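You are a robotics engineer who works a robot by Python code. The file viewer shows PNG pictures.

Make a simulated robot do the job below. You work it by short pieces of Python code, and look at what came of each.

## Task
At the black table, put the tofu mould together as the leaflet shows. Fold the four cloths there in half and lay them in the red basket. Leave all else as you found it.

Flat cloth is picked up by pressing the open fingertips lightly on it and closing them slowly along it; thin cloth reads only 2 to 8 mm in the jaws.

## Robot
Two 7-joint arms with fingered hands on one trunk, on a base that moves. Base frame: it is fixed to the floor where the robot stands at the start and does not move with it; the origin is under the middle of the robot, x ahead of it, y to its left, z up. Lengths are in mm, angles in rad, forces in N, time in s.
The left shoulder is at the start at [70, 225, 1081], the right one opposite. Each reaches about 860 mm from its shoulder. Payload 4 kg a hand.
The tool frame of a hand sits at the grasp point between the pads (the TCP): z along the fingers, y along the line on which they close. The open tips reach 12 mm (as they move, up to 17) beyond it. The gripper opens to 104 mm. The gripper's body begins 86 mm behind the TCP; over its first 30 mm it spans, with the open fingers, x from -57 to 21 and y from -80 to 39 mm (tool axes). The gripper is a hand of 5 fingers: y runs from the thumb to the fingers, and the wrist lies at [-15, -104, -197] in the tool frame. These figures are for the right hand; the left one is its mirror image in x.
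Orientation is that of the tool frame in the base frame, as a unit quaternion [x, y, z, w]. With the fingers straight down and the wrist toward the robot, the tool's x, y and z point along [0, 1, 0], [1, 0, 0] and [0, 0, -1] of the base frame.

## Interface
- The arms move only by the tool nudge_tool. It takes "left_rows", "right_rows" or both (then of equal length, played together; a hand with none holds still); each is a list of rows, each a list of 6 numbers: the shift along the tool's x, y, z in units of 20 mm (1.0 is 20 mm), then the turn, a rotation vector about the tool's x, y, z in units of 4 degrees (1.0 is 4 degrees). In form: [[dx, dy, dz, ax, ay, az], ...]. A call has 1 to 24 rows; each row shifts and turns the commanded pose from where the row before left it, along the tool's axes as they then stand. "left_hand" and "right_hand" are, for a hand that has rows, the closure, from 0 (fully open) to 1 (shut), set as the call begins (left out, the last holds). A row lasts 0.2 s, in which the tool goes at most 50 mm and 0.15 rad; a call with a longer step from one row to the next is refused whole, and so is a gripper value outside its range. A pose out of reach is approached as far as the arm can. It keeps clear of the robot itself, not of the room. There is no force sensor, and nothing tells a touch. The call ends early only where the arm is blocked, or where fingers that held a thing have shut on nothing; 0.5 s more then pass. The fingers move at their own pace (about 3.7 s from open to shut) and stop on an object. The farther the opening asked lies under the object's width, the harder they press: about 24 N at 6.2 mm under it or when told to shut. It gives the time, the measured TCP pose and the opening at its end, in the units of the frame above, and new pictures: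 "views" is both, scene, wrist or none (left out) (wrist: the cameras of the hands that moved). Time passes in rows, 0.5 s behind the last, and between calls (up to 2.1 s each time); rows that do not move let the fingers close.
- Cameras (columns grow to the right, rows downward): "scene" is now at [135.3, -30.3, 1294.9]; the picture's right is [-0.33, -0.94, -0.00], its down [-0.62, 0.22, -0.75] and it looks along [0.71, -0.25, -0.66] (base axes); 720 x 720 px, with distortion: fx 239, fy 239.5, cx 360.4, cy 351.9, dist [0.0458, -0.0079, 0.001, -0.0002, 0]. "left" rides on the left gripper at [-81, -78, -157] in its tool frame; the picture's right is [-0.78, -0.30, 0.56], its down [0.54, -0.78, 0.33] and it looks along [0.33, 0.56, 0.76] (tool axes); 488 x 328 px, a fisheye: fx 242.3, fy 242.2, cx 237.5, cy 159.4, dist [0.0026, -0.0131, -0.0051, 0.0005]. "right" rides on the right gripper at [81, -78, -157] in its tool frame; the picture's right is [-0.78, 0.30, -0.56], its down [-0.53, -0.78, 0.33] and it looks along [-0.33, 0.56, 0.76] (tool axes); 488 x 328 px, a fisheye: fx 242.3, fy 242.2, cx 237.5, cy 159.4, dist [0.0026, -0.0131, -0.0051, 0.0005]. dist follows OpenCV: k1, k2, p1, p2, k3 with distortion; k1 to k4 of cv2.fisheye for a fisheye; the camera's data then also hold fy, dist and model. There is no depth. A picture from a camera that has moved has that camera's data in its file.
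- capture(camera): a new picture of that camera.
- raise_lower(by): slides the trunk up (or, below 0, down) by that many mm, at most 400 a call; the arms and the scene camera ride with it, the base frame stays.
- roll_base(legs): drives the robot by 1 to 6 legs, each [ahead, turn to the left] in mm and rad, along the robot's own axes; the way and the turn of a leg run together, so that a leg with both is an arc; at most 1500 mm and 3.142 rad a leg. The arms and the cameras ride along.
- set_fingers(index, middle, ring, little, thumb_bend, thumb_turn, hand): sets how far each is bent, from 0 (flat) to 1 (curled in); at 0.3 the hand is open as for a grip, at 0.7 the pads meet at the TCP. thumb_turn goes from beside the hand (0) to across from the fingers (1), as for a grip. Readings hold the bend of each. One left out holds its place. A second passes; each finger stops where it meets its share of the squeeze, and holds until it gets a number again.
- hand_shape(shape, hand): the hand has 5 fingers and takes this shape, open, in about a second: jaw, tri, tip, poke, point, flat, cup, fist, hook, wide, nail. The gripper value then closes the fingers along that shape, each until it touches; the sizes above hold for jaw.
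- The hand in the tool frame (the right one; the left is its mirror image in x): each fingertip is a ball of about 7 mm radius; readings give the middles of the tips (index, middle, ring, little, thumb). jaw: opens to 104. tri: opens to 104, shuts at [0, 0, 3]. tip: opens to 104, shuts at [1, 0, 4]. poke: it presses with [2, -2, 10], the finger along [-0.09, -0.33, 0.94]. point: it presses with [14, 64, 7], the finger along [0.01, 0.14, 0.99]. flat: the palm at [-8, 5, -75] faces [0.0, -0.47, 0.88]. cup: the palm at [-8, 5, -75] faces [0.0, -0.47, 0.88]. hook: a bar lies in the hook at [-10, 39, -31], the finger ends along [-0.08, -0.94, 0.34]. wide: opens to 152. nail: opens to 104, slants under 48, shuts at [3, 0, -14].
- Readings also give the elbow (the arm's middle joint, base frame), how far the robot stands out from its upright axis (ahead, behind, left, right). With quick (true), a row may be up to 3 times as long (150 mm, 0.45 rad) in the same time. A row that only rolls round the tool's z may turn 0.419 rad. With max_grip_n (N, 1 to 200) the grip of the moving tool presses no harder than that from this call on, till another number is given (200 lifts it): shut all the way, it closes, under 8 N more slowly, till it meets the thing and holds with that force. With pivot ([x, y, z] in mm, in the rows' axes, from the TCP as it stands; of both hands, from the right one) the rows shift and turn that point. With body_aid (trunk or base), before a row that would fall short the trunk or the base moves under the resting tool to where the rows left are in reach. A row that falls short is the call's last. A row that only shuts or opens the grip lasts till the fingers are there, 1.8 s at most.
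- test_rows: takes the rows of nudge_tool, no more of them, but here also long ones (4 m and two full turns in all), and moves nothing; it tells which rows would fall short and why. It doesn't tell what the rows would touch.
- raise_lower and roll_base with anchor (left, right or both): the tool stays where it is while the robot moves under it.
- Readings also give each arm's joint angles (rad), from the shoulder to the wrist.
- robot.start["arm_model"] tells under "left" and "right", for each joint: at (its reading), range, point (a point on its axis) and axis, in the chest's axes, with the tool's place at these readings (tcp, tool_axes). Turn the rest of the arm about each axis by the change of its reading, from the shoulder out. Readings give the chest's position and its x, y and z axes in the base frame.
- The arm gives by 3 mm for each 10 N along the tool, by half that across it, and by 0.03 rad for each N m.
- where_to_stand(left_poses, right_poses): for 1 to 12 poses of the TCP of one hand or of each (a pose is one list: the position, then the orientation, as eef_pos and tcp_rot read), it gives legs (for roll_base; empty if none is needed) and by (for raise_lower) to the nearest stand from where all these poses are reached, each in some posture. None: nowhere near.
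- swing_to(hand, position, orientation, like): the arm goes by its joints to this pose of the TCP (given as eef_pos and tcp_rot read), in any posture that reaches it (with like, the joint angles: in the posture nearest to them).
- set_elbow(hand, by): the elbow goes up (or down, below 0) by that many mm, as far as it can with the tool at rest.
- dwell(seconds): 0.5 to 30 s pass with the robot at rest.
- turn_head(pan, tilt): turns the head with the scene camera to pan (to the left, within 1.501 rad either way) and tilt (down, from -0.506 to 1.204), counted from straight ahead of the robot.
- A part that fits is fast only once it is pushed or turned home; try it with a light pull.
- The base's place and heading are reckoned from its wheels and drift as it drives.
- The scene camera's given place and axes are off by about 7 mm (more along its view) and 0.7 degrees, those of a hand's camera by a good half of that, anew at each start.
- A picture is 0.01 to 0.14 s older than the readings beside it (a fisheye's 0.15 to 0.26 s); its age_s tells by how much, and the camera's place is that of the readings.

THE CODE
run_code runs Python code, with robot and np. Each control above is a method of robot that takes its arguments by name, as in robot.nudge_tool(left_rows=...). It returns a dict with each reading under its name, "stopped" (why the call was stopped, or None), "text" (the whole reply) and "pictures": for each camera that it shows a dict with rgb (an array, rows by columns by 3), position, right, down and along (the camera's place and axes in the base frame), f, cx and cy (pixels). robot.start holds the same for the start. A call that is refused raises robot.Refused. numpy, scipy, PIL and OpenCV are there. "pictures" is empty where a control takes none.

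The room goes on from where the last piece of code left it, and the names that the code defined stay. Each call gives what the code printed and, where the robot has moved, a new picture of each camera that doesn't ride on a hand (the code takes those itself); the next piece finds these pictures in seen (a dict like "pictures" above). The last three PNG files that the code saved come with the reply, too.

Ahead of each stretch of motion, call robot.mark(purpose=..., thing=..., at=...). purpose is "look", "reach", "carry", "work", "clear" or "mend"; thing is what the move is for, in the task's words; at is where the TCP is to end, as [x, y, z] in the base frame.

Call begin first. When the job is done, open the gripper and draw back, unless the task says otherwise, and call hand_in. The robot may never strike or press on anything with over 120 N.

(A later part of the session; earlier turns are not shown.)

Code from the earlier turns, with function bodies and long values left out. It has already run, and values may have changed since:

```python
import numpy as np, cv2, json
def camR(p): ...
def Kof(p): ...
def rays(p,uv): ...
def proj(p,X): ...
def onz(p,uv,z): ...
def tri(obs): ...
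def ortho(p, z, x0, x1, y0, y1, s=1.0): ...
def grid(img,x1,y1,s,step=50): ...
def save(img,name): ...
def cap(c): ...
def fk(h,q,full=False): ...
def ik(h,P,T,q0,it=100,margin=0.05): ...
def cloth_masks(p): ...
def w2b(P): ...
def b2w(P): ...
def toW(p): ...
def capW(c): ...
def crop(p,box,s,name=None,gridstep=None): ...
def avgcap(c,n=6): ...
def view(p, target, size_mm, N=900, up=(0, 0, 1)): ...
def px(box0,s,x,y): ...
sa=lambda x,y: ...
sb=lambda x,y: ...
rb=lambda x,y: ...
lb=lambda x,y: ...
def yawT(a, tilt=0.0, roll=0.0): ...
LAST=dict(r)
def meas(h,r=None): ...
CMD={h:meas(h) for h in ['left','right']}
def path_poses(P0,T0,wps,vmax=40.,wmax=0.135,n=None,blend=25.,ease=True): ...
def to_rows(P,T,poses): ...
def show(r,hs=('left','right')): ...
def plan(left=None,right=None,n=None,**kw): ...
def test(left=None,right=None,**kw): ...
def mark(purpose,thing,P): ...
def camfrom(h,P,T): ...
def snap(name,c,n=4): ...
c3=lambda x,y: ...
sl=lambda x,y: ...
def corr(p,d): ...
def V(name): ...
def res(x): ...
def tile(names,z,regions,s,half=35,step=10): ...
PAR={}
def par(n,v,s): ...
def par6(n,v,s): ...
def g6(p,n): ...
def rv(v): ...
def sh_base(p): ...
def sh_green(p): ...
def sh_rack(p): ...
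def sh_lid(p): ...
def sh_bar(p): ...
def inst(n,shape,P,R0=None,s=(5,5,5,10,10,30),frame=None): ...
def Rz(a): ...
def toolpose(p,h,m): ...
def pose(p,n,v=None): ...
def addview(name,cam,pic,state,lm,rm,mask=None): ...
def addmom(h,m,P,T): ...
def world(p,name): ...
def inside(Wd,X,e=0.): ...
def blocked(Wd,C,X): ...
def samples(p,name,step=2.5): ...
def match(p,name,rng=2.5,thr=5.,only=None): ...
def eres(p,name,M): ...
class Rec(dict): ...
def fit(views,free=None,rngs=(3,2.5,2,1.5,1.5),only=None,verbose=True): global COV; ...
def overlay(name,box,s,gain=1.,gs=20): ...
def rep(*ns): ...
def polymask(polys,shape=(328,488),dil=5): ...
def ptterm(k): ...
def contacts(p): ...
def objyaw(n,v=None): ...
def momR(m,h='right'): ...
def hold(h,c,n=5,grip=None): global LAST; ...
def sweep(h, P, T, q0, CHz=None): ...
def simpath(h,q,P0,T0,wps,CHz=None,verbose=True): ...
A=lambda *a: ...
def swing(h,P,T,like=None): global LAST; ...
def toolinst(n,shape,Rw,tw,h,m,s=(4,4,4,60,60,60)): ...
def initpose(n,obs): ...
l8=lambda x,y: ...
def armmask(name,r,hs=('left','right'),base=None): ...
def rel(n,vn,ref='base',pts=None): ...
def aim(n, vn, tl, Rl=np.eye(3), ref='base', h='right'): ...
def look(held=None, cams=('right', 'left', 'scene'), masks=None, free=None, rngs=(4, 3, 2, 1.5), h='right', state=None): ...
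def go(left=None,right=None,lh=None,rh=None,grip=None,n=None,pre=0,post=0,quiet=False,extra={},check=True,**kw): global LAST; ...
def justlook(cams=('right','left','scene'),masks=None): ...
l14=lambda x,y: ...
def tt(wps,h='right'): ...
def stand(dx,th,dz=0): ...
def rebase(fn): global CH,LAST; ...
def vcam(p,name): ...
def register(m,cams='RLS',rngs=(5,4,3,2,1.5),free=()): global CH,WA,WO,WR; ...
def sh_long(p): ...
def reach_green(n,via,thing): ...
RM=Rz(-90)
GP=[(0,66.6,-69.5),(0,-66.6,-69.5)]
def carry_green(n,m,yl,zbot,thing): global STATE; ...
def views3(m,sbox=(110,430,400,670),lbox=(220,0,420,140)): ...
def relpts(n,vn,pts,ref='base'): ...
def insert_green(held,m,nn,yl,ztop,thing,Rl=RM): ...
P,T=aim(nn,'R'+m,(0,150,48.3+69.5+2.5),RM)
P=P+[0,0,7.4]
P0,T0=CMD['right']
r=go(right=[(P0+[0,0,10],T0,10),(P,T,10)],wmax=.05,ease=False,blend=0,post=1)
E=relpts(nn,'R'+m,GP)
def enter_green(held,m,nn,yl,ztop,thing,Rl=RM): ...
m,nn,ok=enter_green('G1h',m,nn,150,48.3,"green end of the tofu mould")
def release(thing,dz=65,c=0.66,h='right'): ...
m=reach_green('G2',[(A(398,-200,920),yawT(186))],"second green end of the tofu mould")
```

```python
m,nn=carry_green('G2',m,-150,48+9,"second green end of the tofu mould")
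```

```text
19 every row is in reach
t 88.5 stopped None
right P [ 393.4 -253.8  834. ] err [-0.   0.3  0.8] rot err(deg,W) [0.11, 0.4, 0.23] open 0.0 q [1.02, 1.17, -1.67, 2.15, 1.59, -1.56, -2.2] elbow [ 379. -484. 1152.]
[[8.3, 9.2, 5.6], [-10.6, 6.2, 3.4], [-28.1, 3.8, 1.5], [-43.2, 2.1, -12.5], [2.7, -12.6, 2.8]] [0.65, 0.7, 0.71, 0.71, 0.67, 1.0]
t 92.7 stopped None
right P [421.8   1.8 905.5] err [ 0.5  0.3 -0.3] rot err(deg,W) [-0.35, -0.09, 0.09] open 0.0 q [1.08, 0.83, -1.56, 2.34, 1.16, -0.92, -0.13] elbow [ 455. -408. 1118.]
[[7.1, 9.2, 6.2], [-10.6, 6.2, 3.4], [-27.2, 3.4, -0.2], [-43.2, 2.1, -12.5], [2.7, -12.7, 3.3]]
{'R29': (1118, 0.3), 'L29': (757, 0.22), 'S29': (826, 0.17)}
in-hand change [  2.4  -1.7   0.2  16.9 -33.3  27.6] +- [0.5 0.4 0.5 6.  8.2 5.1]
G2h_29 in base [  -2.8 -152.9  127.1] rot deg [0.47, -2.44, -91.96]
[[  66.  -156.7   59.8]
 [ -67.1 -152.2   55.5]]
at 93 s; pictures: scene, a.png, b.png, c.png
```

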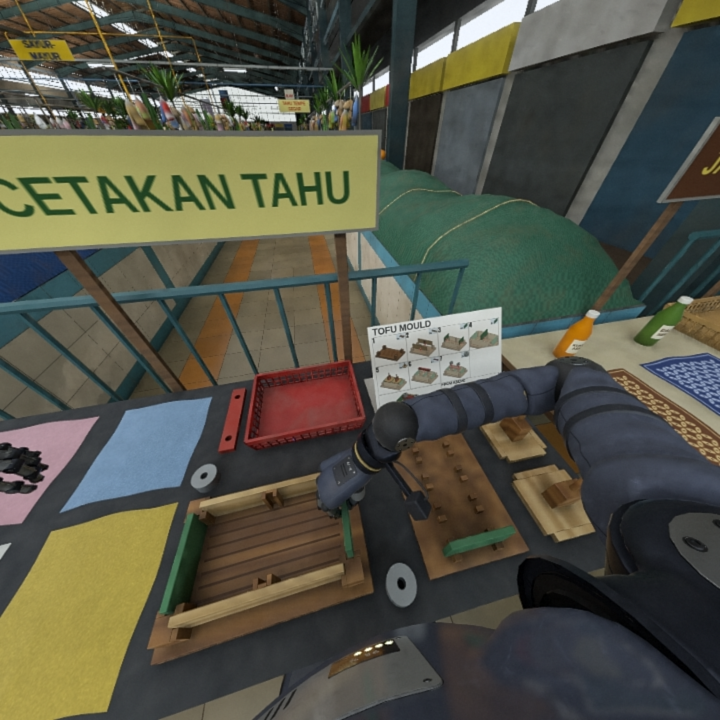

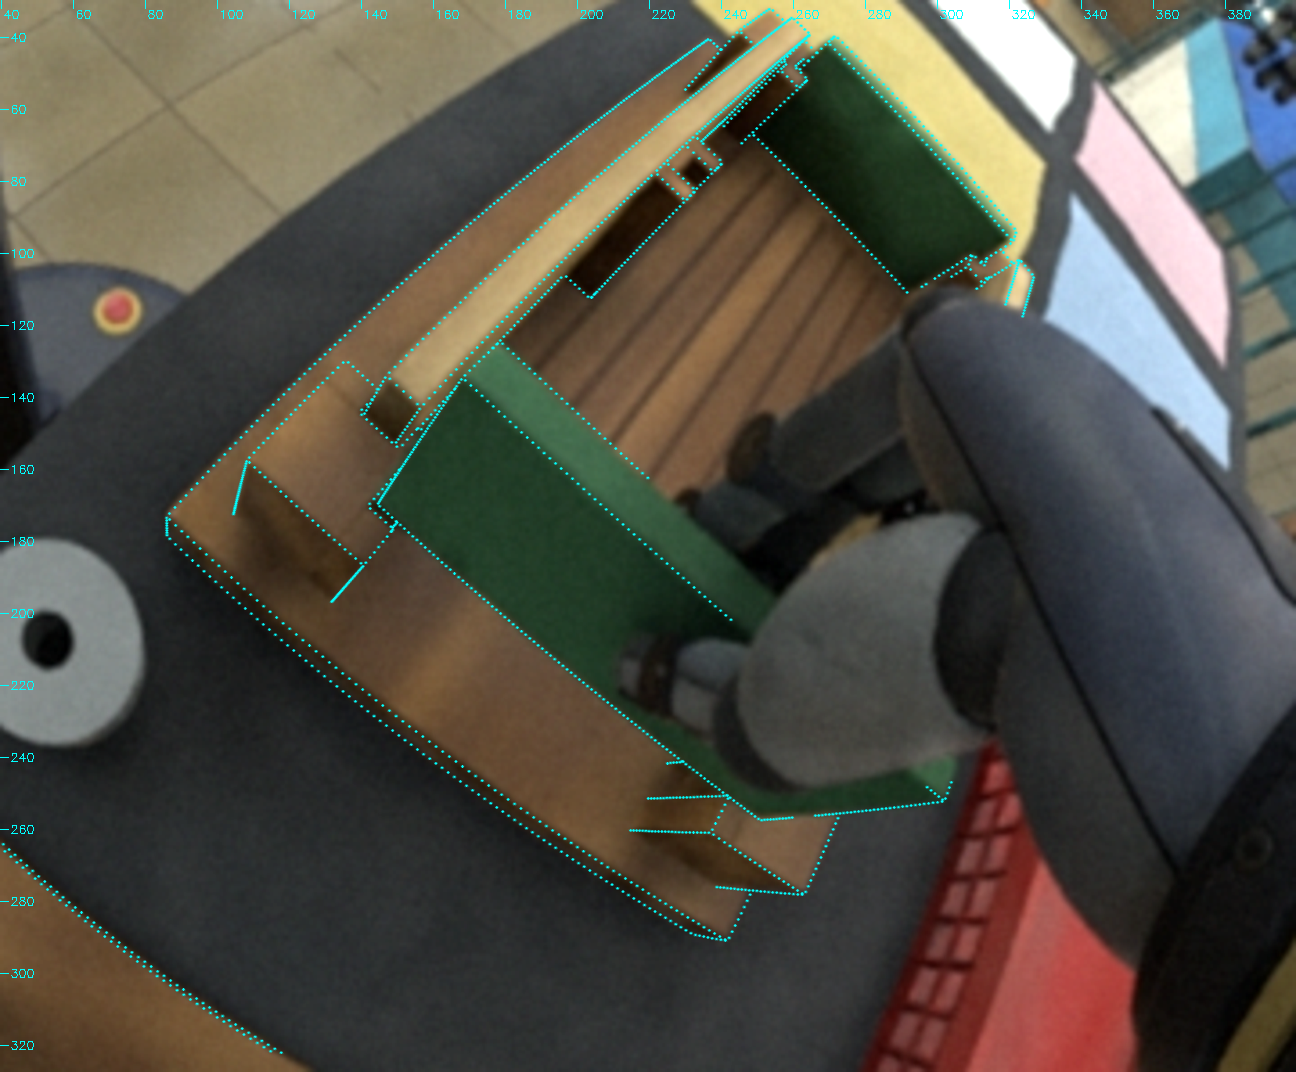

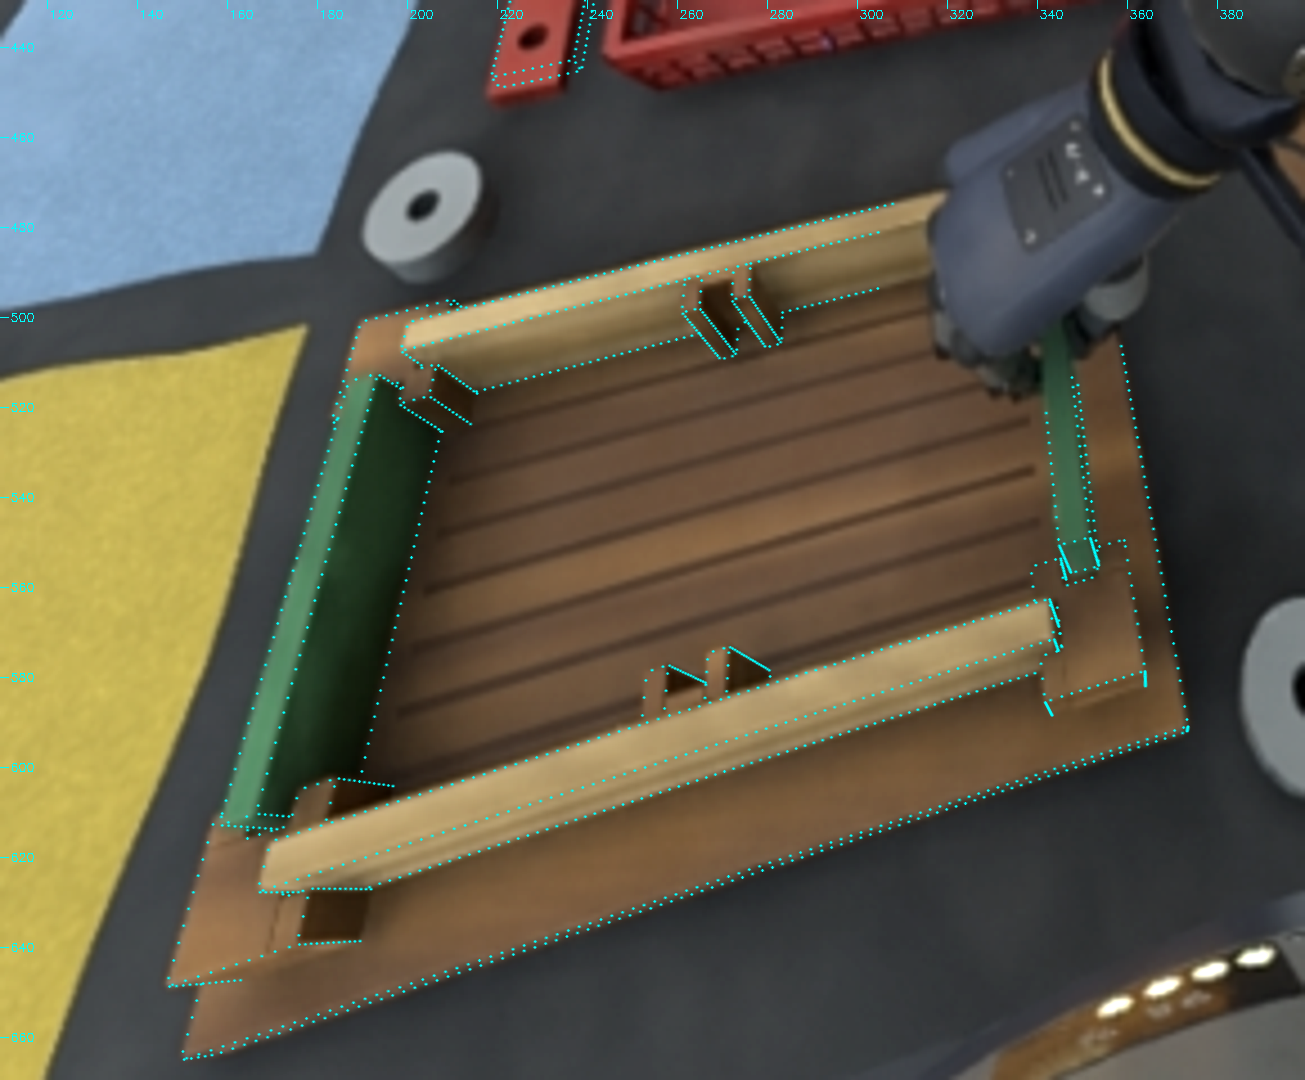

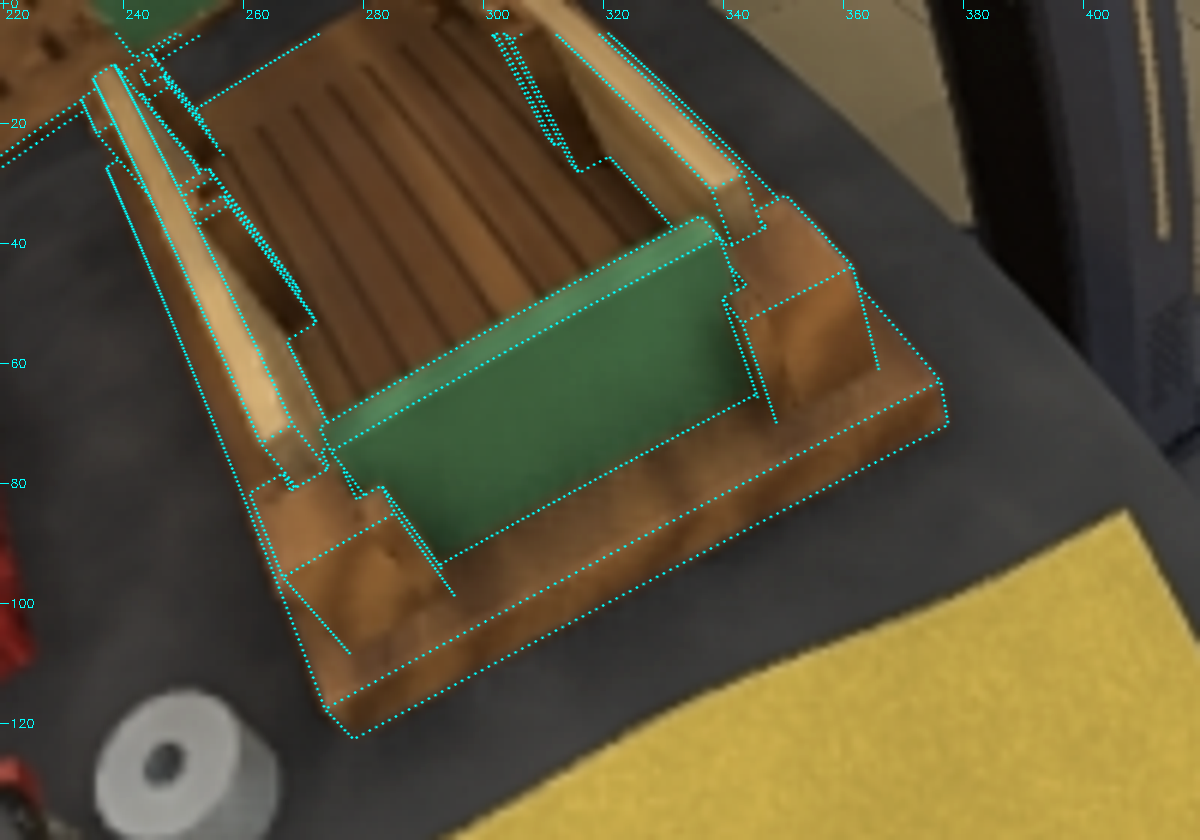

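```python
def insert_green(held,m,nn,yl,ztop,thing,Rl=RM):
    for k in range(3):
        P,T=aim(nn,'R'+m,(0,yl,ztop+69.5+2.5),Rl); mark("carry",thing,P)
        go(right=[(P,T,10)],wmax=.05,n=2,post=1)
        m,nn=look(held,rngs=(5,4,3,2,1.5)); E=relpts(nn,'R'+m,GP); print(E)
        if np.abs(E[:,1]-yl).max()<1.8 and abs(E[:,0].mean())<2: return enter_green(held,m,nn,yl,ztop,thing,Rl)
    return m,nn,False
m,nn,ok=insert_green('G2h',m,nn,-150,48.3,"second green end of the tofu mould"); print(ok); views3(m)
```

```text
t 93.5 stopped None
right P [424.    5.5 899.4] err [0.7 0.5 0.4] rot err(deg,W) [0.02, 0.26, 0.12] open 0.0 q [1.07, 0.83, -1.56, 2.29, 1.25, -0.87, -0.23] elbow [ 455. -408. 1116.]
{'R30': (1200, 0.3), 'L30': (755, 0.22), 'S30': (832, 0.17)}
in-hand change [ 0.4 -0.4 -0.4 -0.5 -7.4  0.9] +- [0.3 0.3 0.4 6.  7.1 4.3]
[[  66.7 -149.7   50.8]
 [ -66.5 -149.5   50.7]]
t 94.4 stopped None
right P [423.5   4.8 890.8] err [ 0.3  0.2 -0.3] rot err(deg,W) [0.01, 0.27, -0.1] open 0.0 q [1.05, 0.83, -1.57, 2.28, 1.23, -0.86, -0.24] elbow [ 453. -409. 1113.]
{'R31': (1188, 0.28), 'L31': (747, 0.22), 'S31': (823, 0.18)}
in-hand change [ -0.5   0.2   0.    1.6   6.3 -11.7] +- [0.2 0.3 0.4 5.7 7.3 4.5]
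[[  66.3 -149.3   42.3]
 [ -66.9 -150.6   43. ]]
t 95.8 stopped None
right P [423.2   5.2 849.4] err [-0.1  0.4  1.7] rot err(deg,W) [0.17, -0.12, -0.04] open 0.0 q [0.99, 0.81, -1.63, 2.21, 1.14, -0.78, -0.26] elbow [ 448. -404. 1097.]
{'R32': (1292, 0.31), 'L32': (740, 0.22), 'S32': (827, 0.16)}
in-hand change [ 0.5 -0.2 -0.   5.  -5.3 -0.3] +- [ 0.2  0.3  0.5 12.   9.1  4.8]
[[  66.6 -150.     1.7]
 [ -66.6 -150.1   -0. ]]
True
at 96 s; pictures: scene, a.png, b.png, c.png
```

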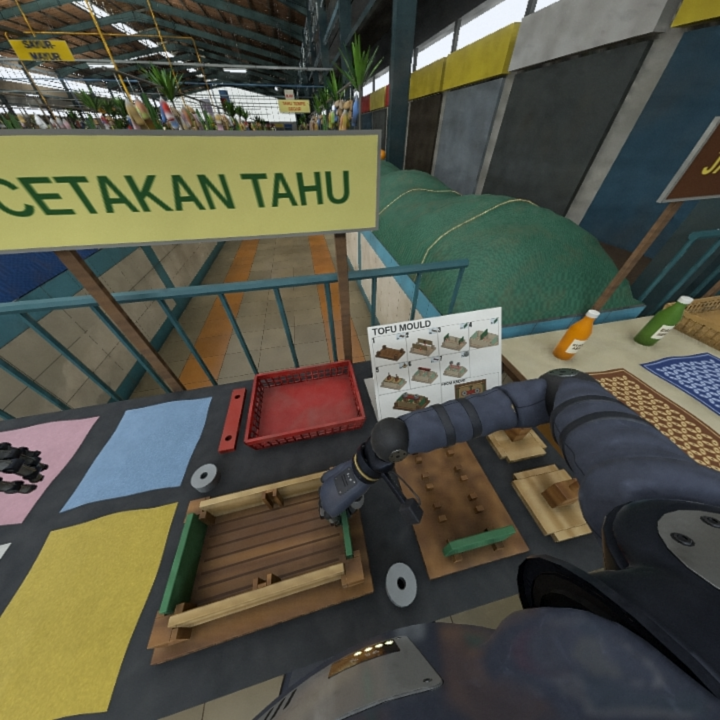

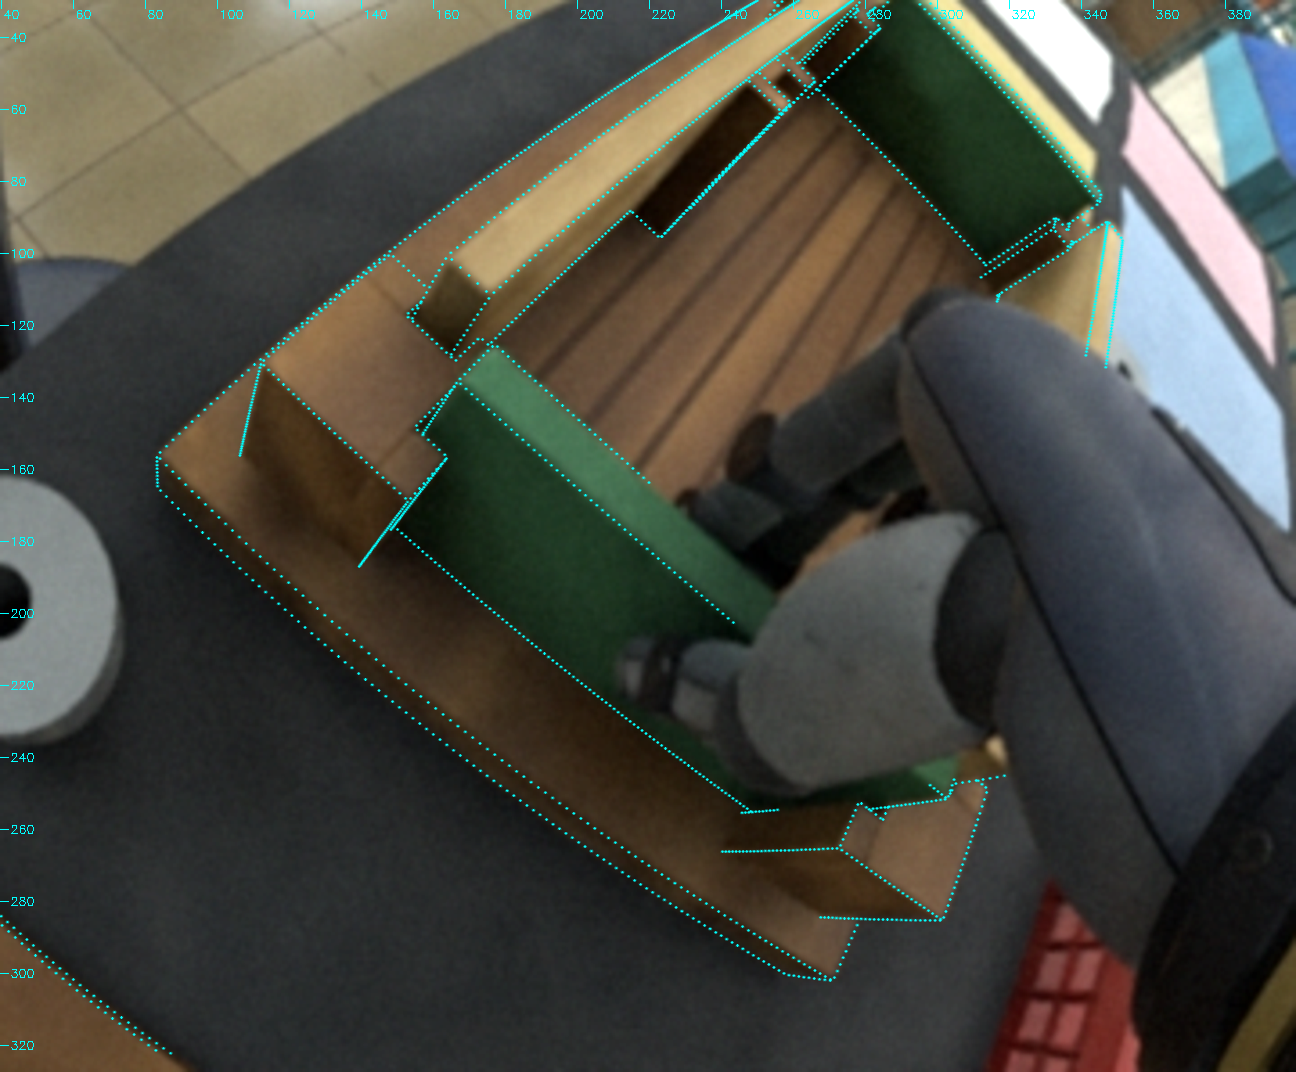

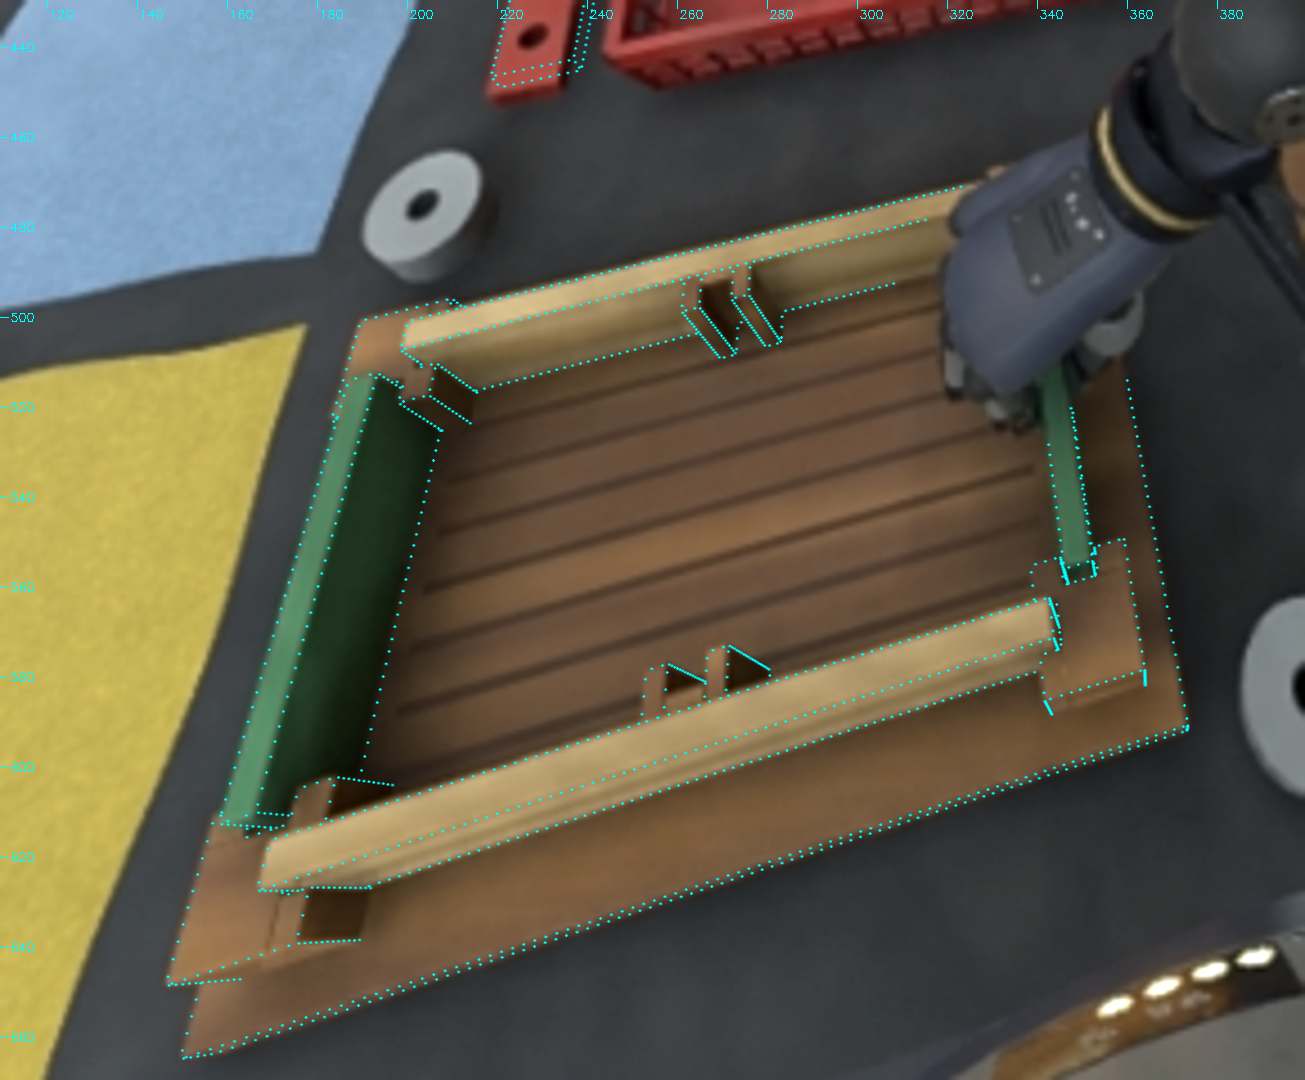

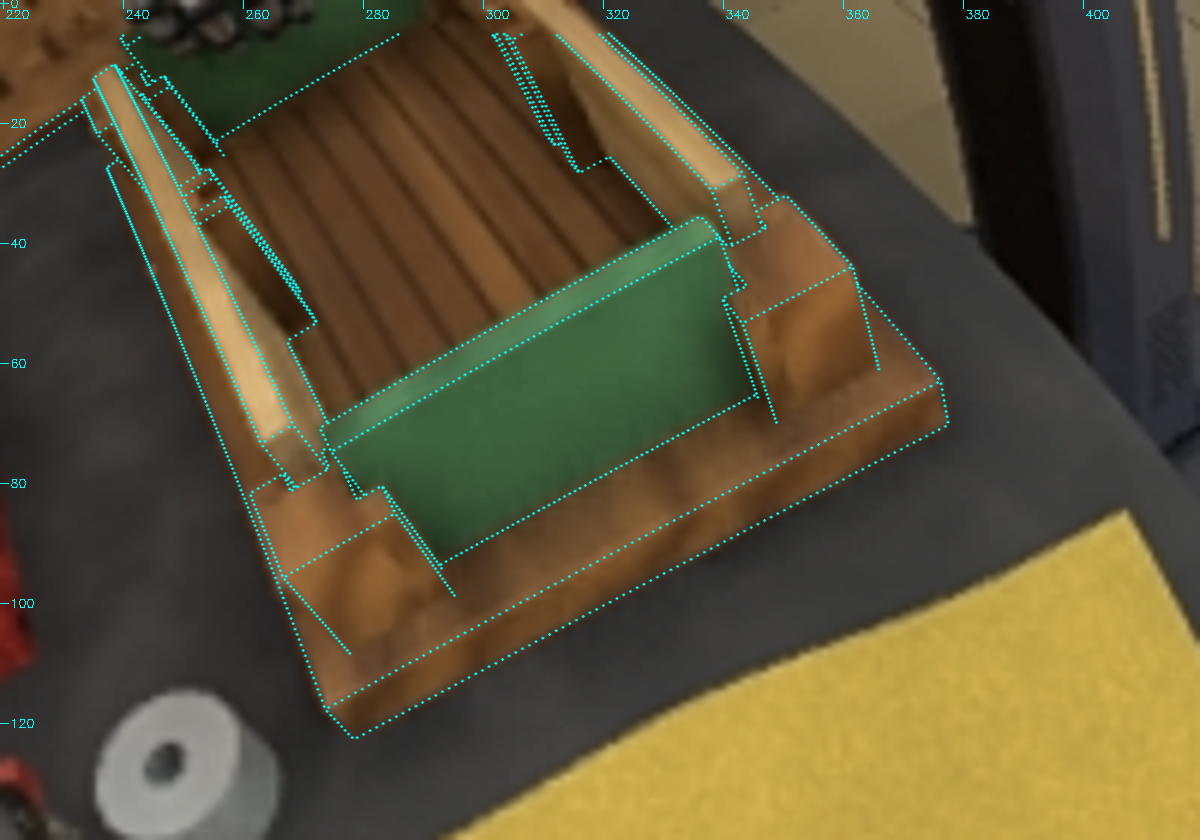

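```python
inst('ER','green',(0,-150,70),RM,(1.5,1.5,1,10,10,10),'base')
STATE=['base','WF','WN','EL','ER','G3','rack','lidN','lidF','bar']
release("second green end of the tofu mould",dz=60)
m=reach_green('G3',[(A(345,-225,912),yawT(186))],"green divider of the tofu mould")
fit(['L'+m,'S'+m],free=['ER','WF','WN'],rngs=(2,1.5)); rel('ER','R'+m,pts=GP); rep('WF','WN')
```

```text
t 98.6 stopped None
right P [423.1   4.5 907.8] err [-0.2 -0.3  0.1] rot err(deg,W) [0.06, -0.0, -0.03] open 35.7 q [1.09, 0.83, -1.56, 2.32, 1.24, -0.88, -0.19] elbow [ 456. -409. 1121.]
t 102.2 stopped None
right P [ 328.8 -253.9  833.6] err [ 0.5 -0.1  0.4] rot err(deg,W) [-0.3, 0.34, 0.01] open 35.7 q [1.03, 1.23, -1.83, 2.33, 1.48, -1.46, -2.08] elbow [ 363. -495. 1161.]
{'R33': (429, 0.22), 'L33': (740, 0.21), 'S33': (997, 0.18)}
board in tool [ -0.1  -0.7 -20.7] n [-1.3 -1.2  1.9 -1.   0.4 -0.2]
{'L33': (741, 0.2), 'S33': (992, 0.18)}
ER in base [  -0.6 -149.7   70.1] rot deg [0.03, 0.03, -89.89]
[[  66.  -149.5    0.6]
 [ -67.2 -149.8    0.6]]

 WF [79.8 -0.4 70.  -0.6  0.2 -0.6] +- [0.3 0.3 0.6 2.7 5.8 2.6] 
 WN [-80.5  -0.1  69.8   0.    1.6   1.8] +- [0.2 0.3 0.5 2.8 4.2 2.1]
at 102 s; pictures: scene, a.png
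```

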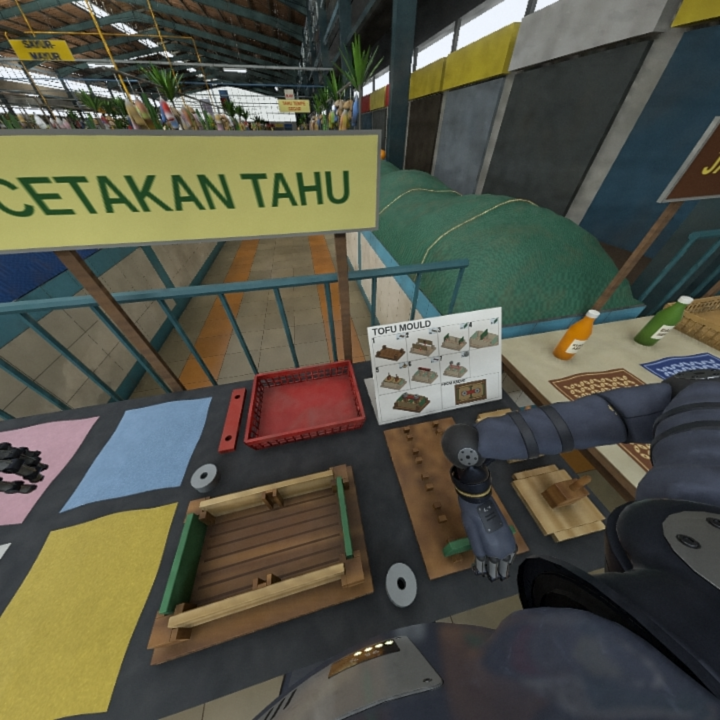

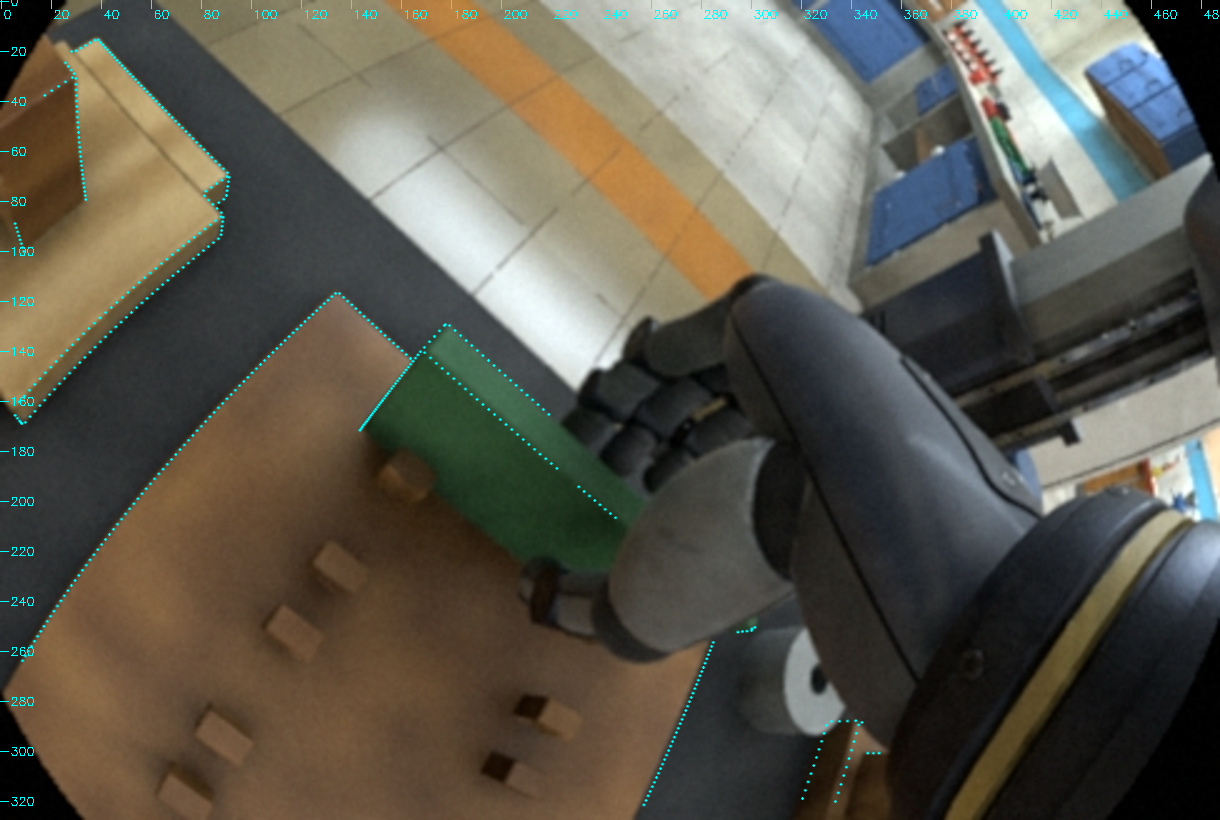

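```python
m,nn=carry_green('G3',m,-0.3,70+9,"green divider of the tofu mould")
```

```text
18 every row is in reach
t 105.3 stopped None
right P [ 328.2 -254.2  834.2] err [-0.1 -0.3  1. ] rot err(deg,W) [-0.3, 0.34, 0.01] open 2.6 q [1.03, 1.24, -1.83, 2.33, 1.48, -1.46, -2.08] elbow [ 362. -496. 1161.]
[[2.8, 7.3, 4.5], [-9.9, 6.6, 3.1], [-27.9, 2.7, 0.4], [-42.3, 4.0, -12.6], [2.1, -12.2, 2.8]] [0.68, 0.7, 0.71, 0.71, 0.65, 1.0]
t 109.3 stopped None
right P [422.3 152.2 927.2] err [ 0.1  0.9 -0.5] rot err(deg,W) [0.02, 0.34, 0.09] open 2.6 q [1.18, 0.31, -1.57, 2.06, 1.11, -1.0, 0.15] elbow [ 524. -251. 1109.]
[[6.0, 7.5, 4.7], [-12.0, 5.5, 3.8], [-26.6, 2.8, 0.5], [-42.2, 2.9, -11.4], [1.3, -13.7, 2.7]]
{'R34': (1099, 0.25), 'L34': (709, 0.21), 'S34': (817, 0.22)}
in-hand change [  3.8  -1.   -1.6  26.5 -51.5  10.4] +- [0.3 0.4 0.6 5.5 8.  4.5]
G3h_34 in base [ -3.9  -5.  149.6] rot deg [0.95, -3.95, -90.43]
[[ 66.4  -7.8  83.8]
 [-66.6  -6.8  76.6]]
at 109 s; pictures: scene, a.png, b.png, c.png
```

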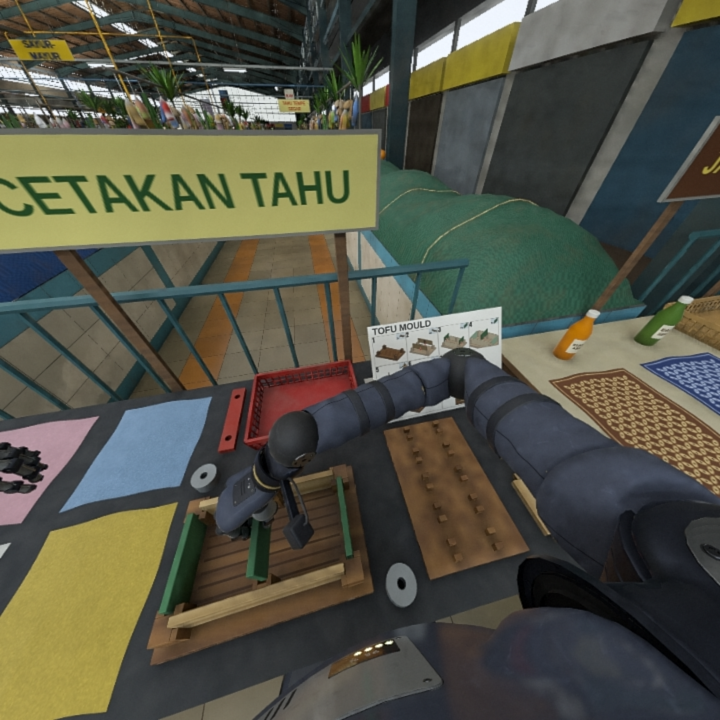

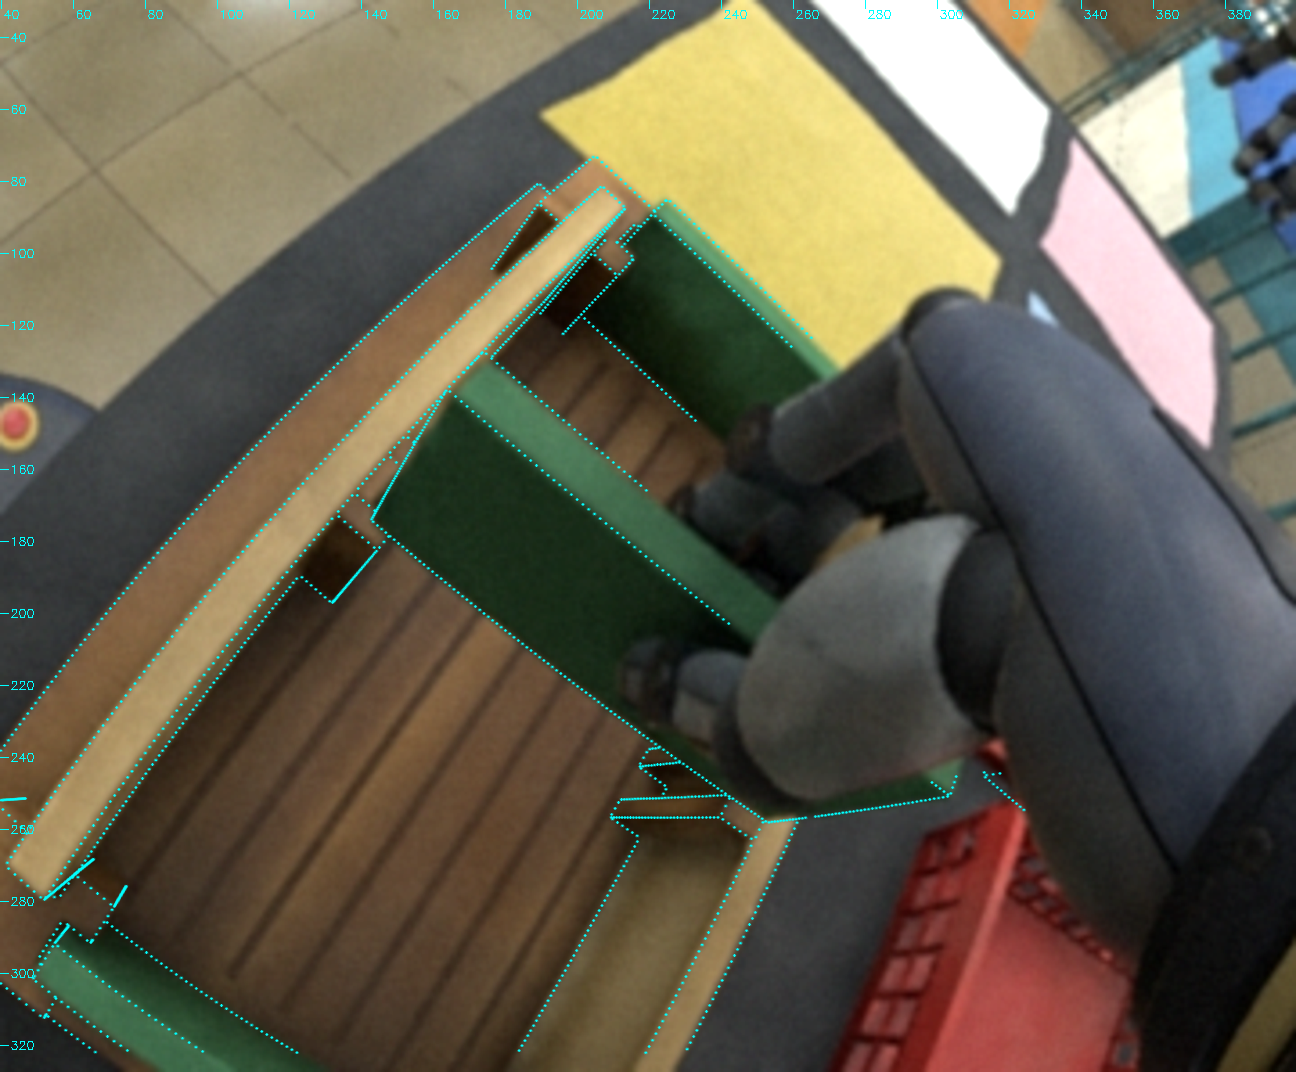

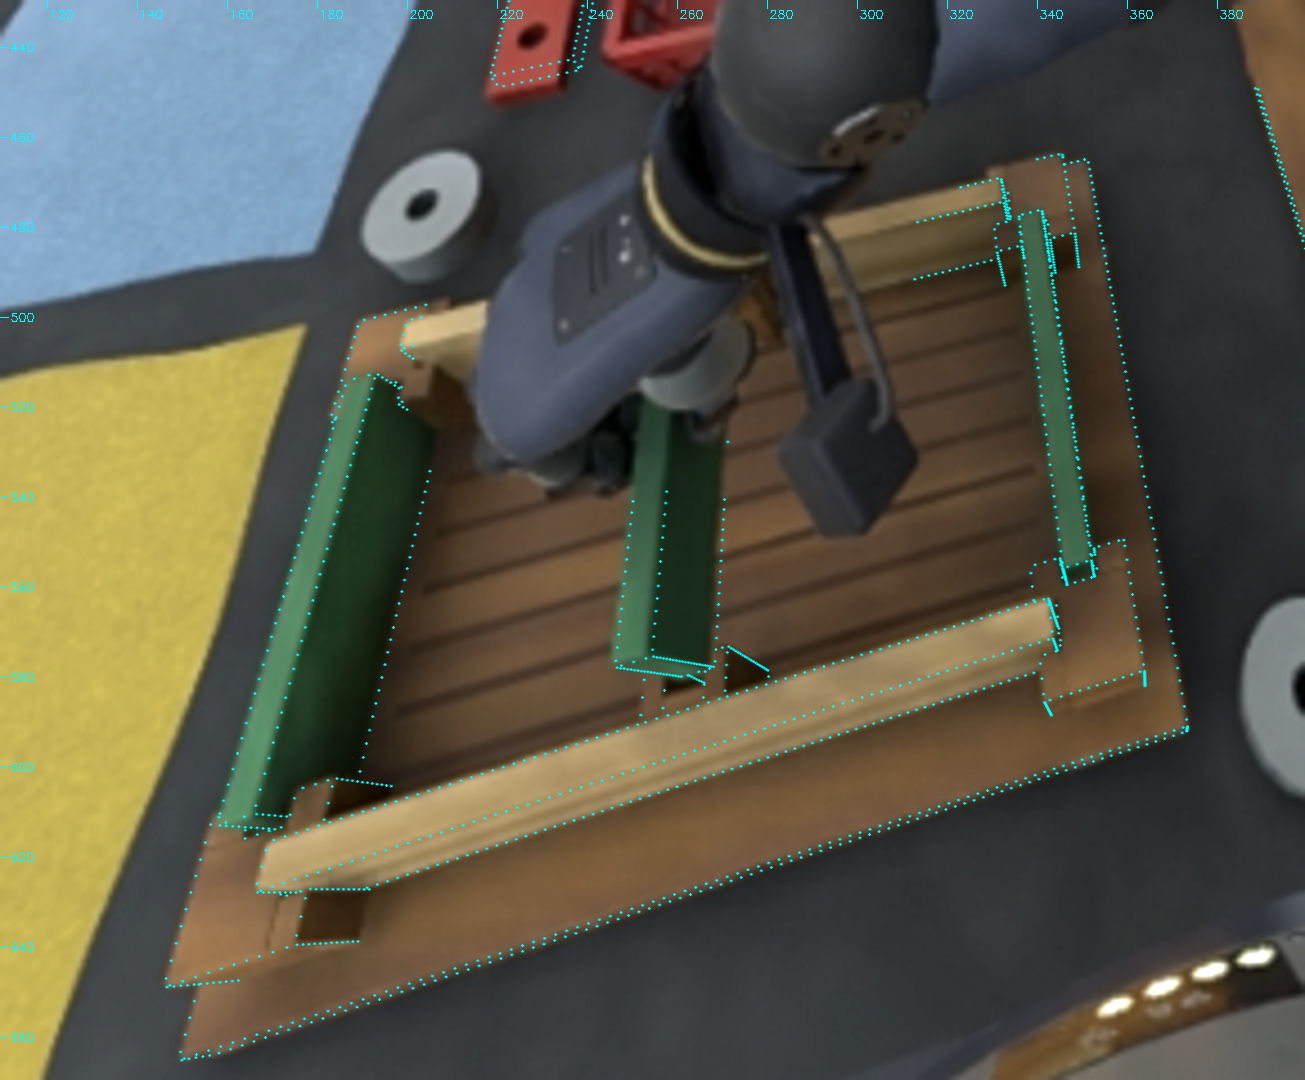

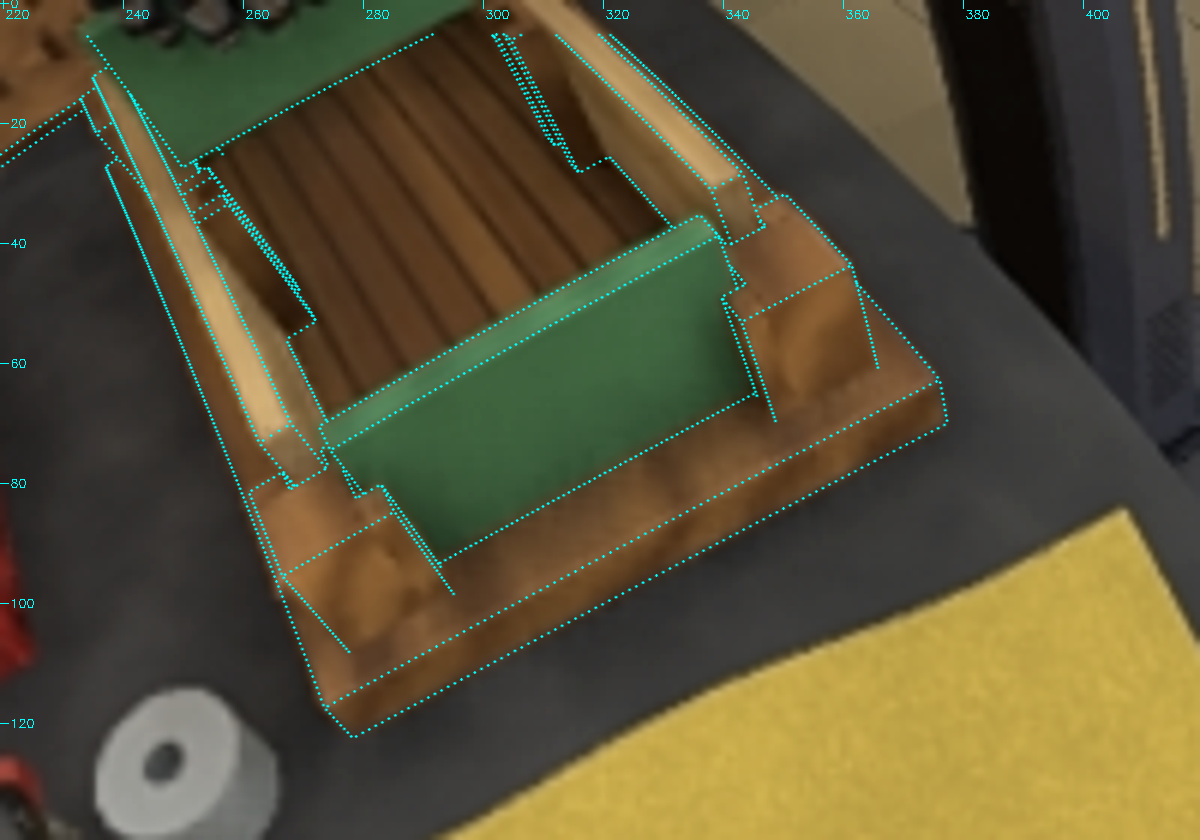

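```python
m,nn,ok=insert_green('G3h',m,nn,-0.3,70.2,"green divider of the tofu mould"); print(ok); views3(m)
```

```text
t 110.4 stopped None
right P [425.  156.7 920.5] err [ 0.2 -0.1  0.2] rot err(deg,W) [0.24, 0.21, -0.01] open 2.6 q [1.16, 0.33, -1.57, 2.02, 1.17, -0.92, 0.08] elbow [ 521. -257. 1105.]
{'R35': (1144, 0.24), 'L35': (701, 0.2), 'S35': (833, 0.21)}
in-hand change [-2.  -0.3 -0.3  2.8 19.7  9.3] +- [0.3 0.2 0.4 4.5 5.6 3.2]
[[ 67.2   0.1  70.4]
 [-66.    1.6  72.6]]
t 111.5 stopped None
right P [424.  155.8 921.7] err [0.6 0.1 0.2] rot err(deg,W) [0.0, 0.01, -0.11] open 2.6 q [1.17, 0.33, -1.57, 2.03, 1.15, -0.94, 0.08] elbow [ 523. -256. 1107.]
{'R36': (1151, 0.23), 'L36': (700, 0.2), 'S36': (827, 0.21)}
in-hand change [ 0.2 -0.  -0.4  0.5 -2.4 -3.4] +- [0.3 0.2 0.4 4.6 5.6 3.3]
[[ 66.7  -0.3  73.6]
 [-66.5  -0.6  72.9]]
t 112.5 stopped None
right P [424.  156.3 912.6] err [ 0.8  0.4 -0.4] rot err(deg,W) [0.0, 0.01, -0.0] open 1.7 q [1.16, 0.33, -1.58, 2.02, 1.14, -0.92, 0.08] elbow [ 521. -256. 1102.]
{'R37': (1131, 0.24), 'L37': (700, 0.2), 'S37': (827, 0.19)}
in-hand change [-0.7  0.1  0.3 -0.8  3.1 -0.7] +- [0.2 0.2 0.4 4.2 5.5 3.2]
[[ 66.6  -0.1  64.6]
 [-66.6  -0.4  64.3]]
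t 114.3 stopped None
right P [423.9 155.8 849.6] err [0.6 0.3 1.8] rot err(deg,W) [-0.11, -0.1, 0.13] open 2.0 q [1.05, 0.32, -1.66, 1.92, 1.05, -0.83, 0.0] elbow [ 504. -258. 1070.]
{'R38': (1148, 0.34), 'L38': (685, 0.2), 'S38': (773, 0.18)}
in-hand change [  0.8  -0.1  -0.6   9.3 -29.6  20.9] +- [0.2 0.3 0.4 7.7 6.7 6.1]
[[ 68.4  -2.6   4.7]
 [-64.7  -0.1   0.3]]
False
at 114 s; pictures: scene, a.png, b.png, c.png
```

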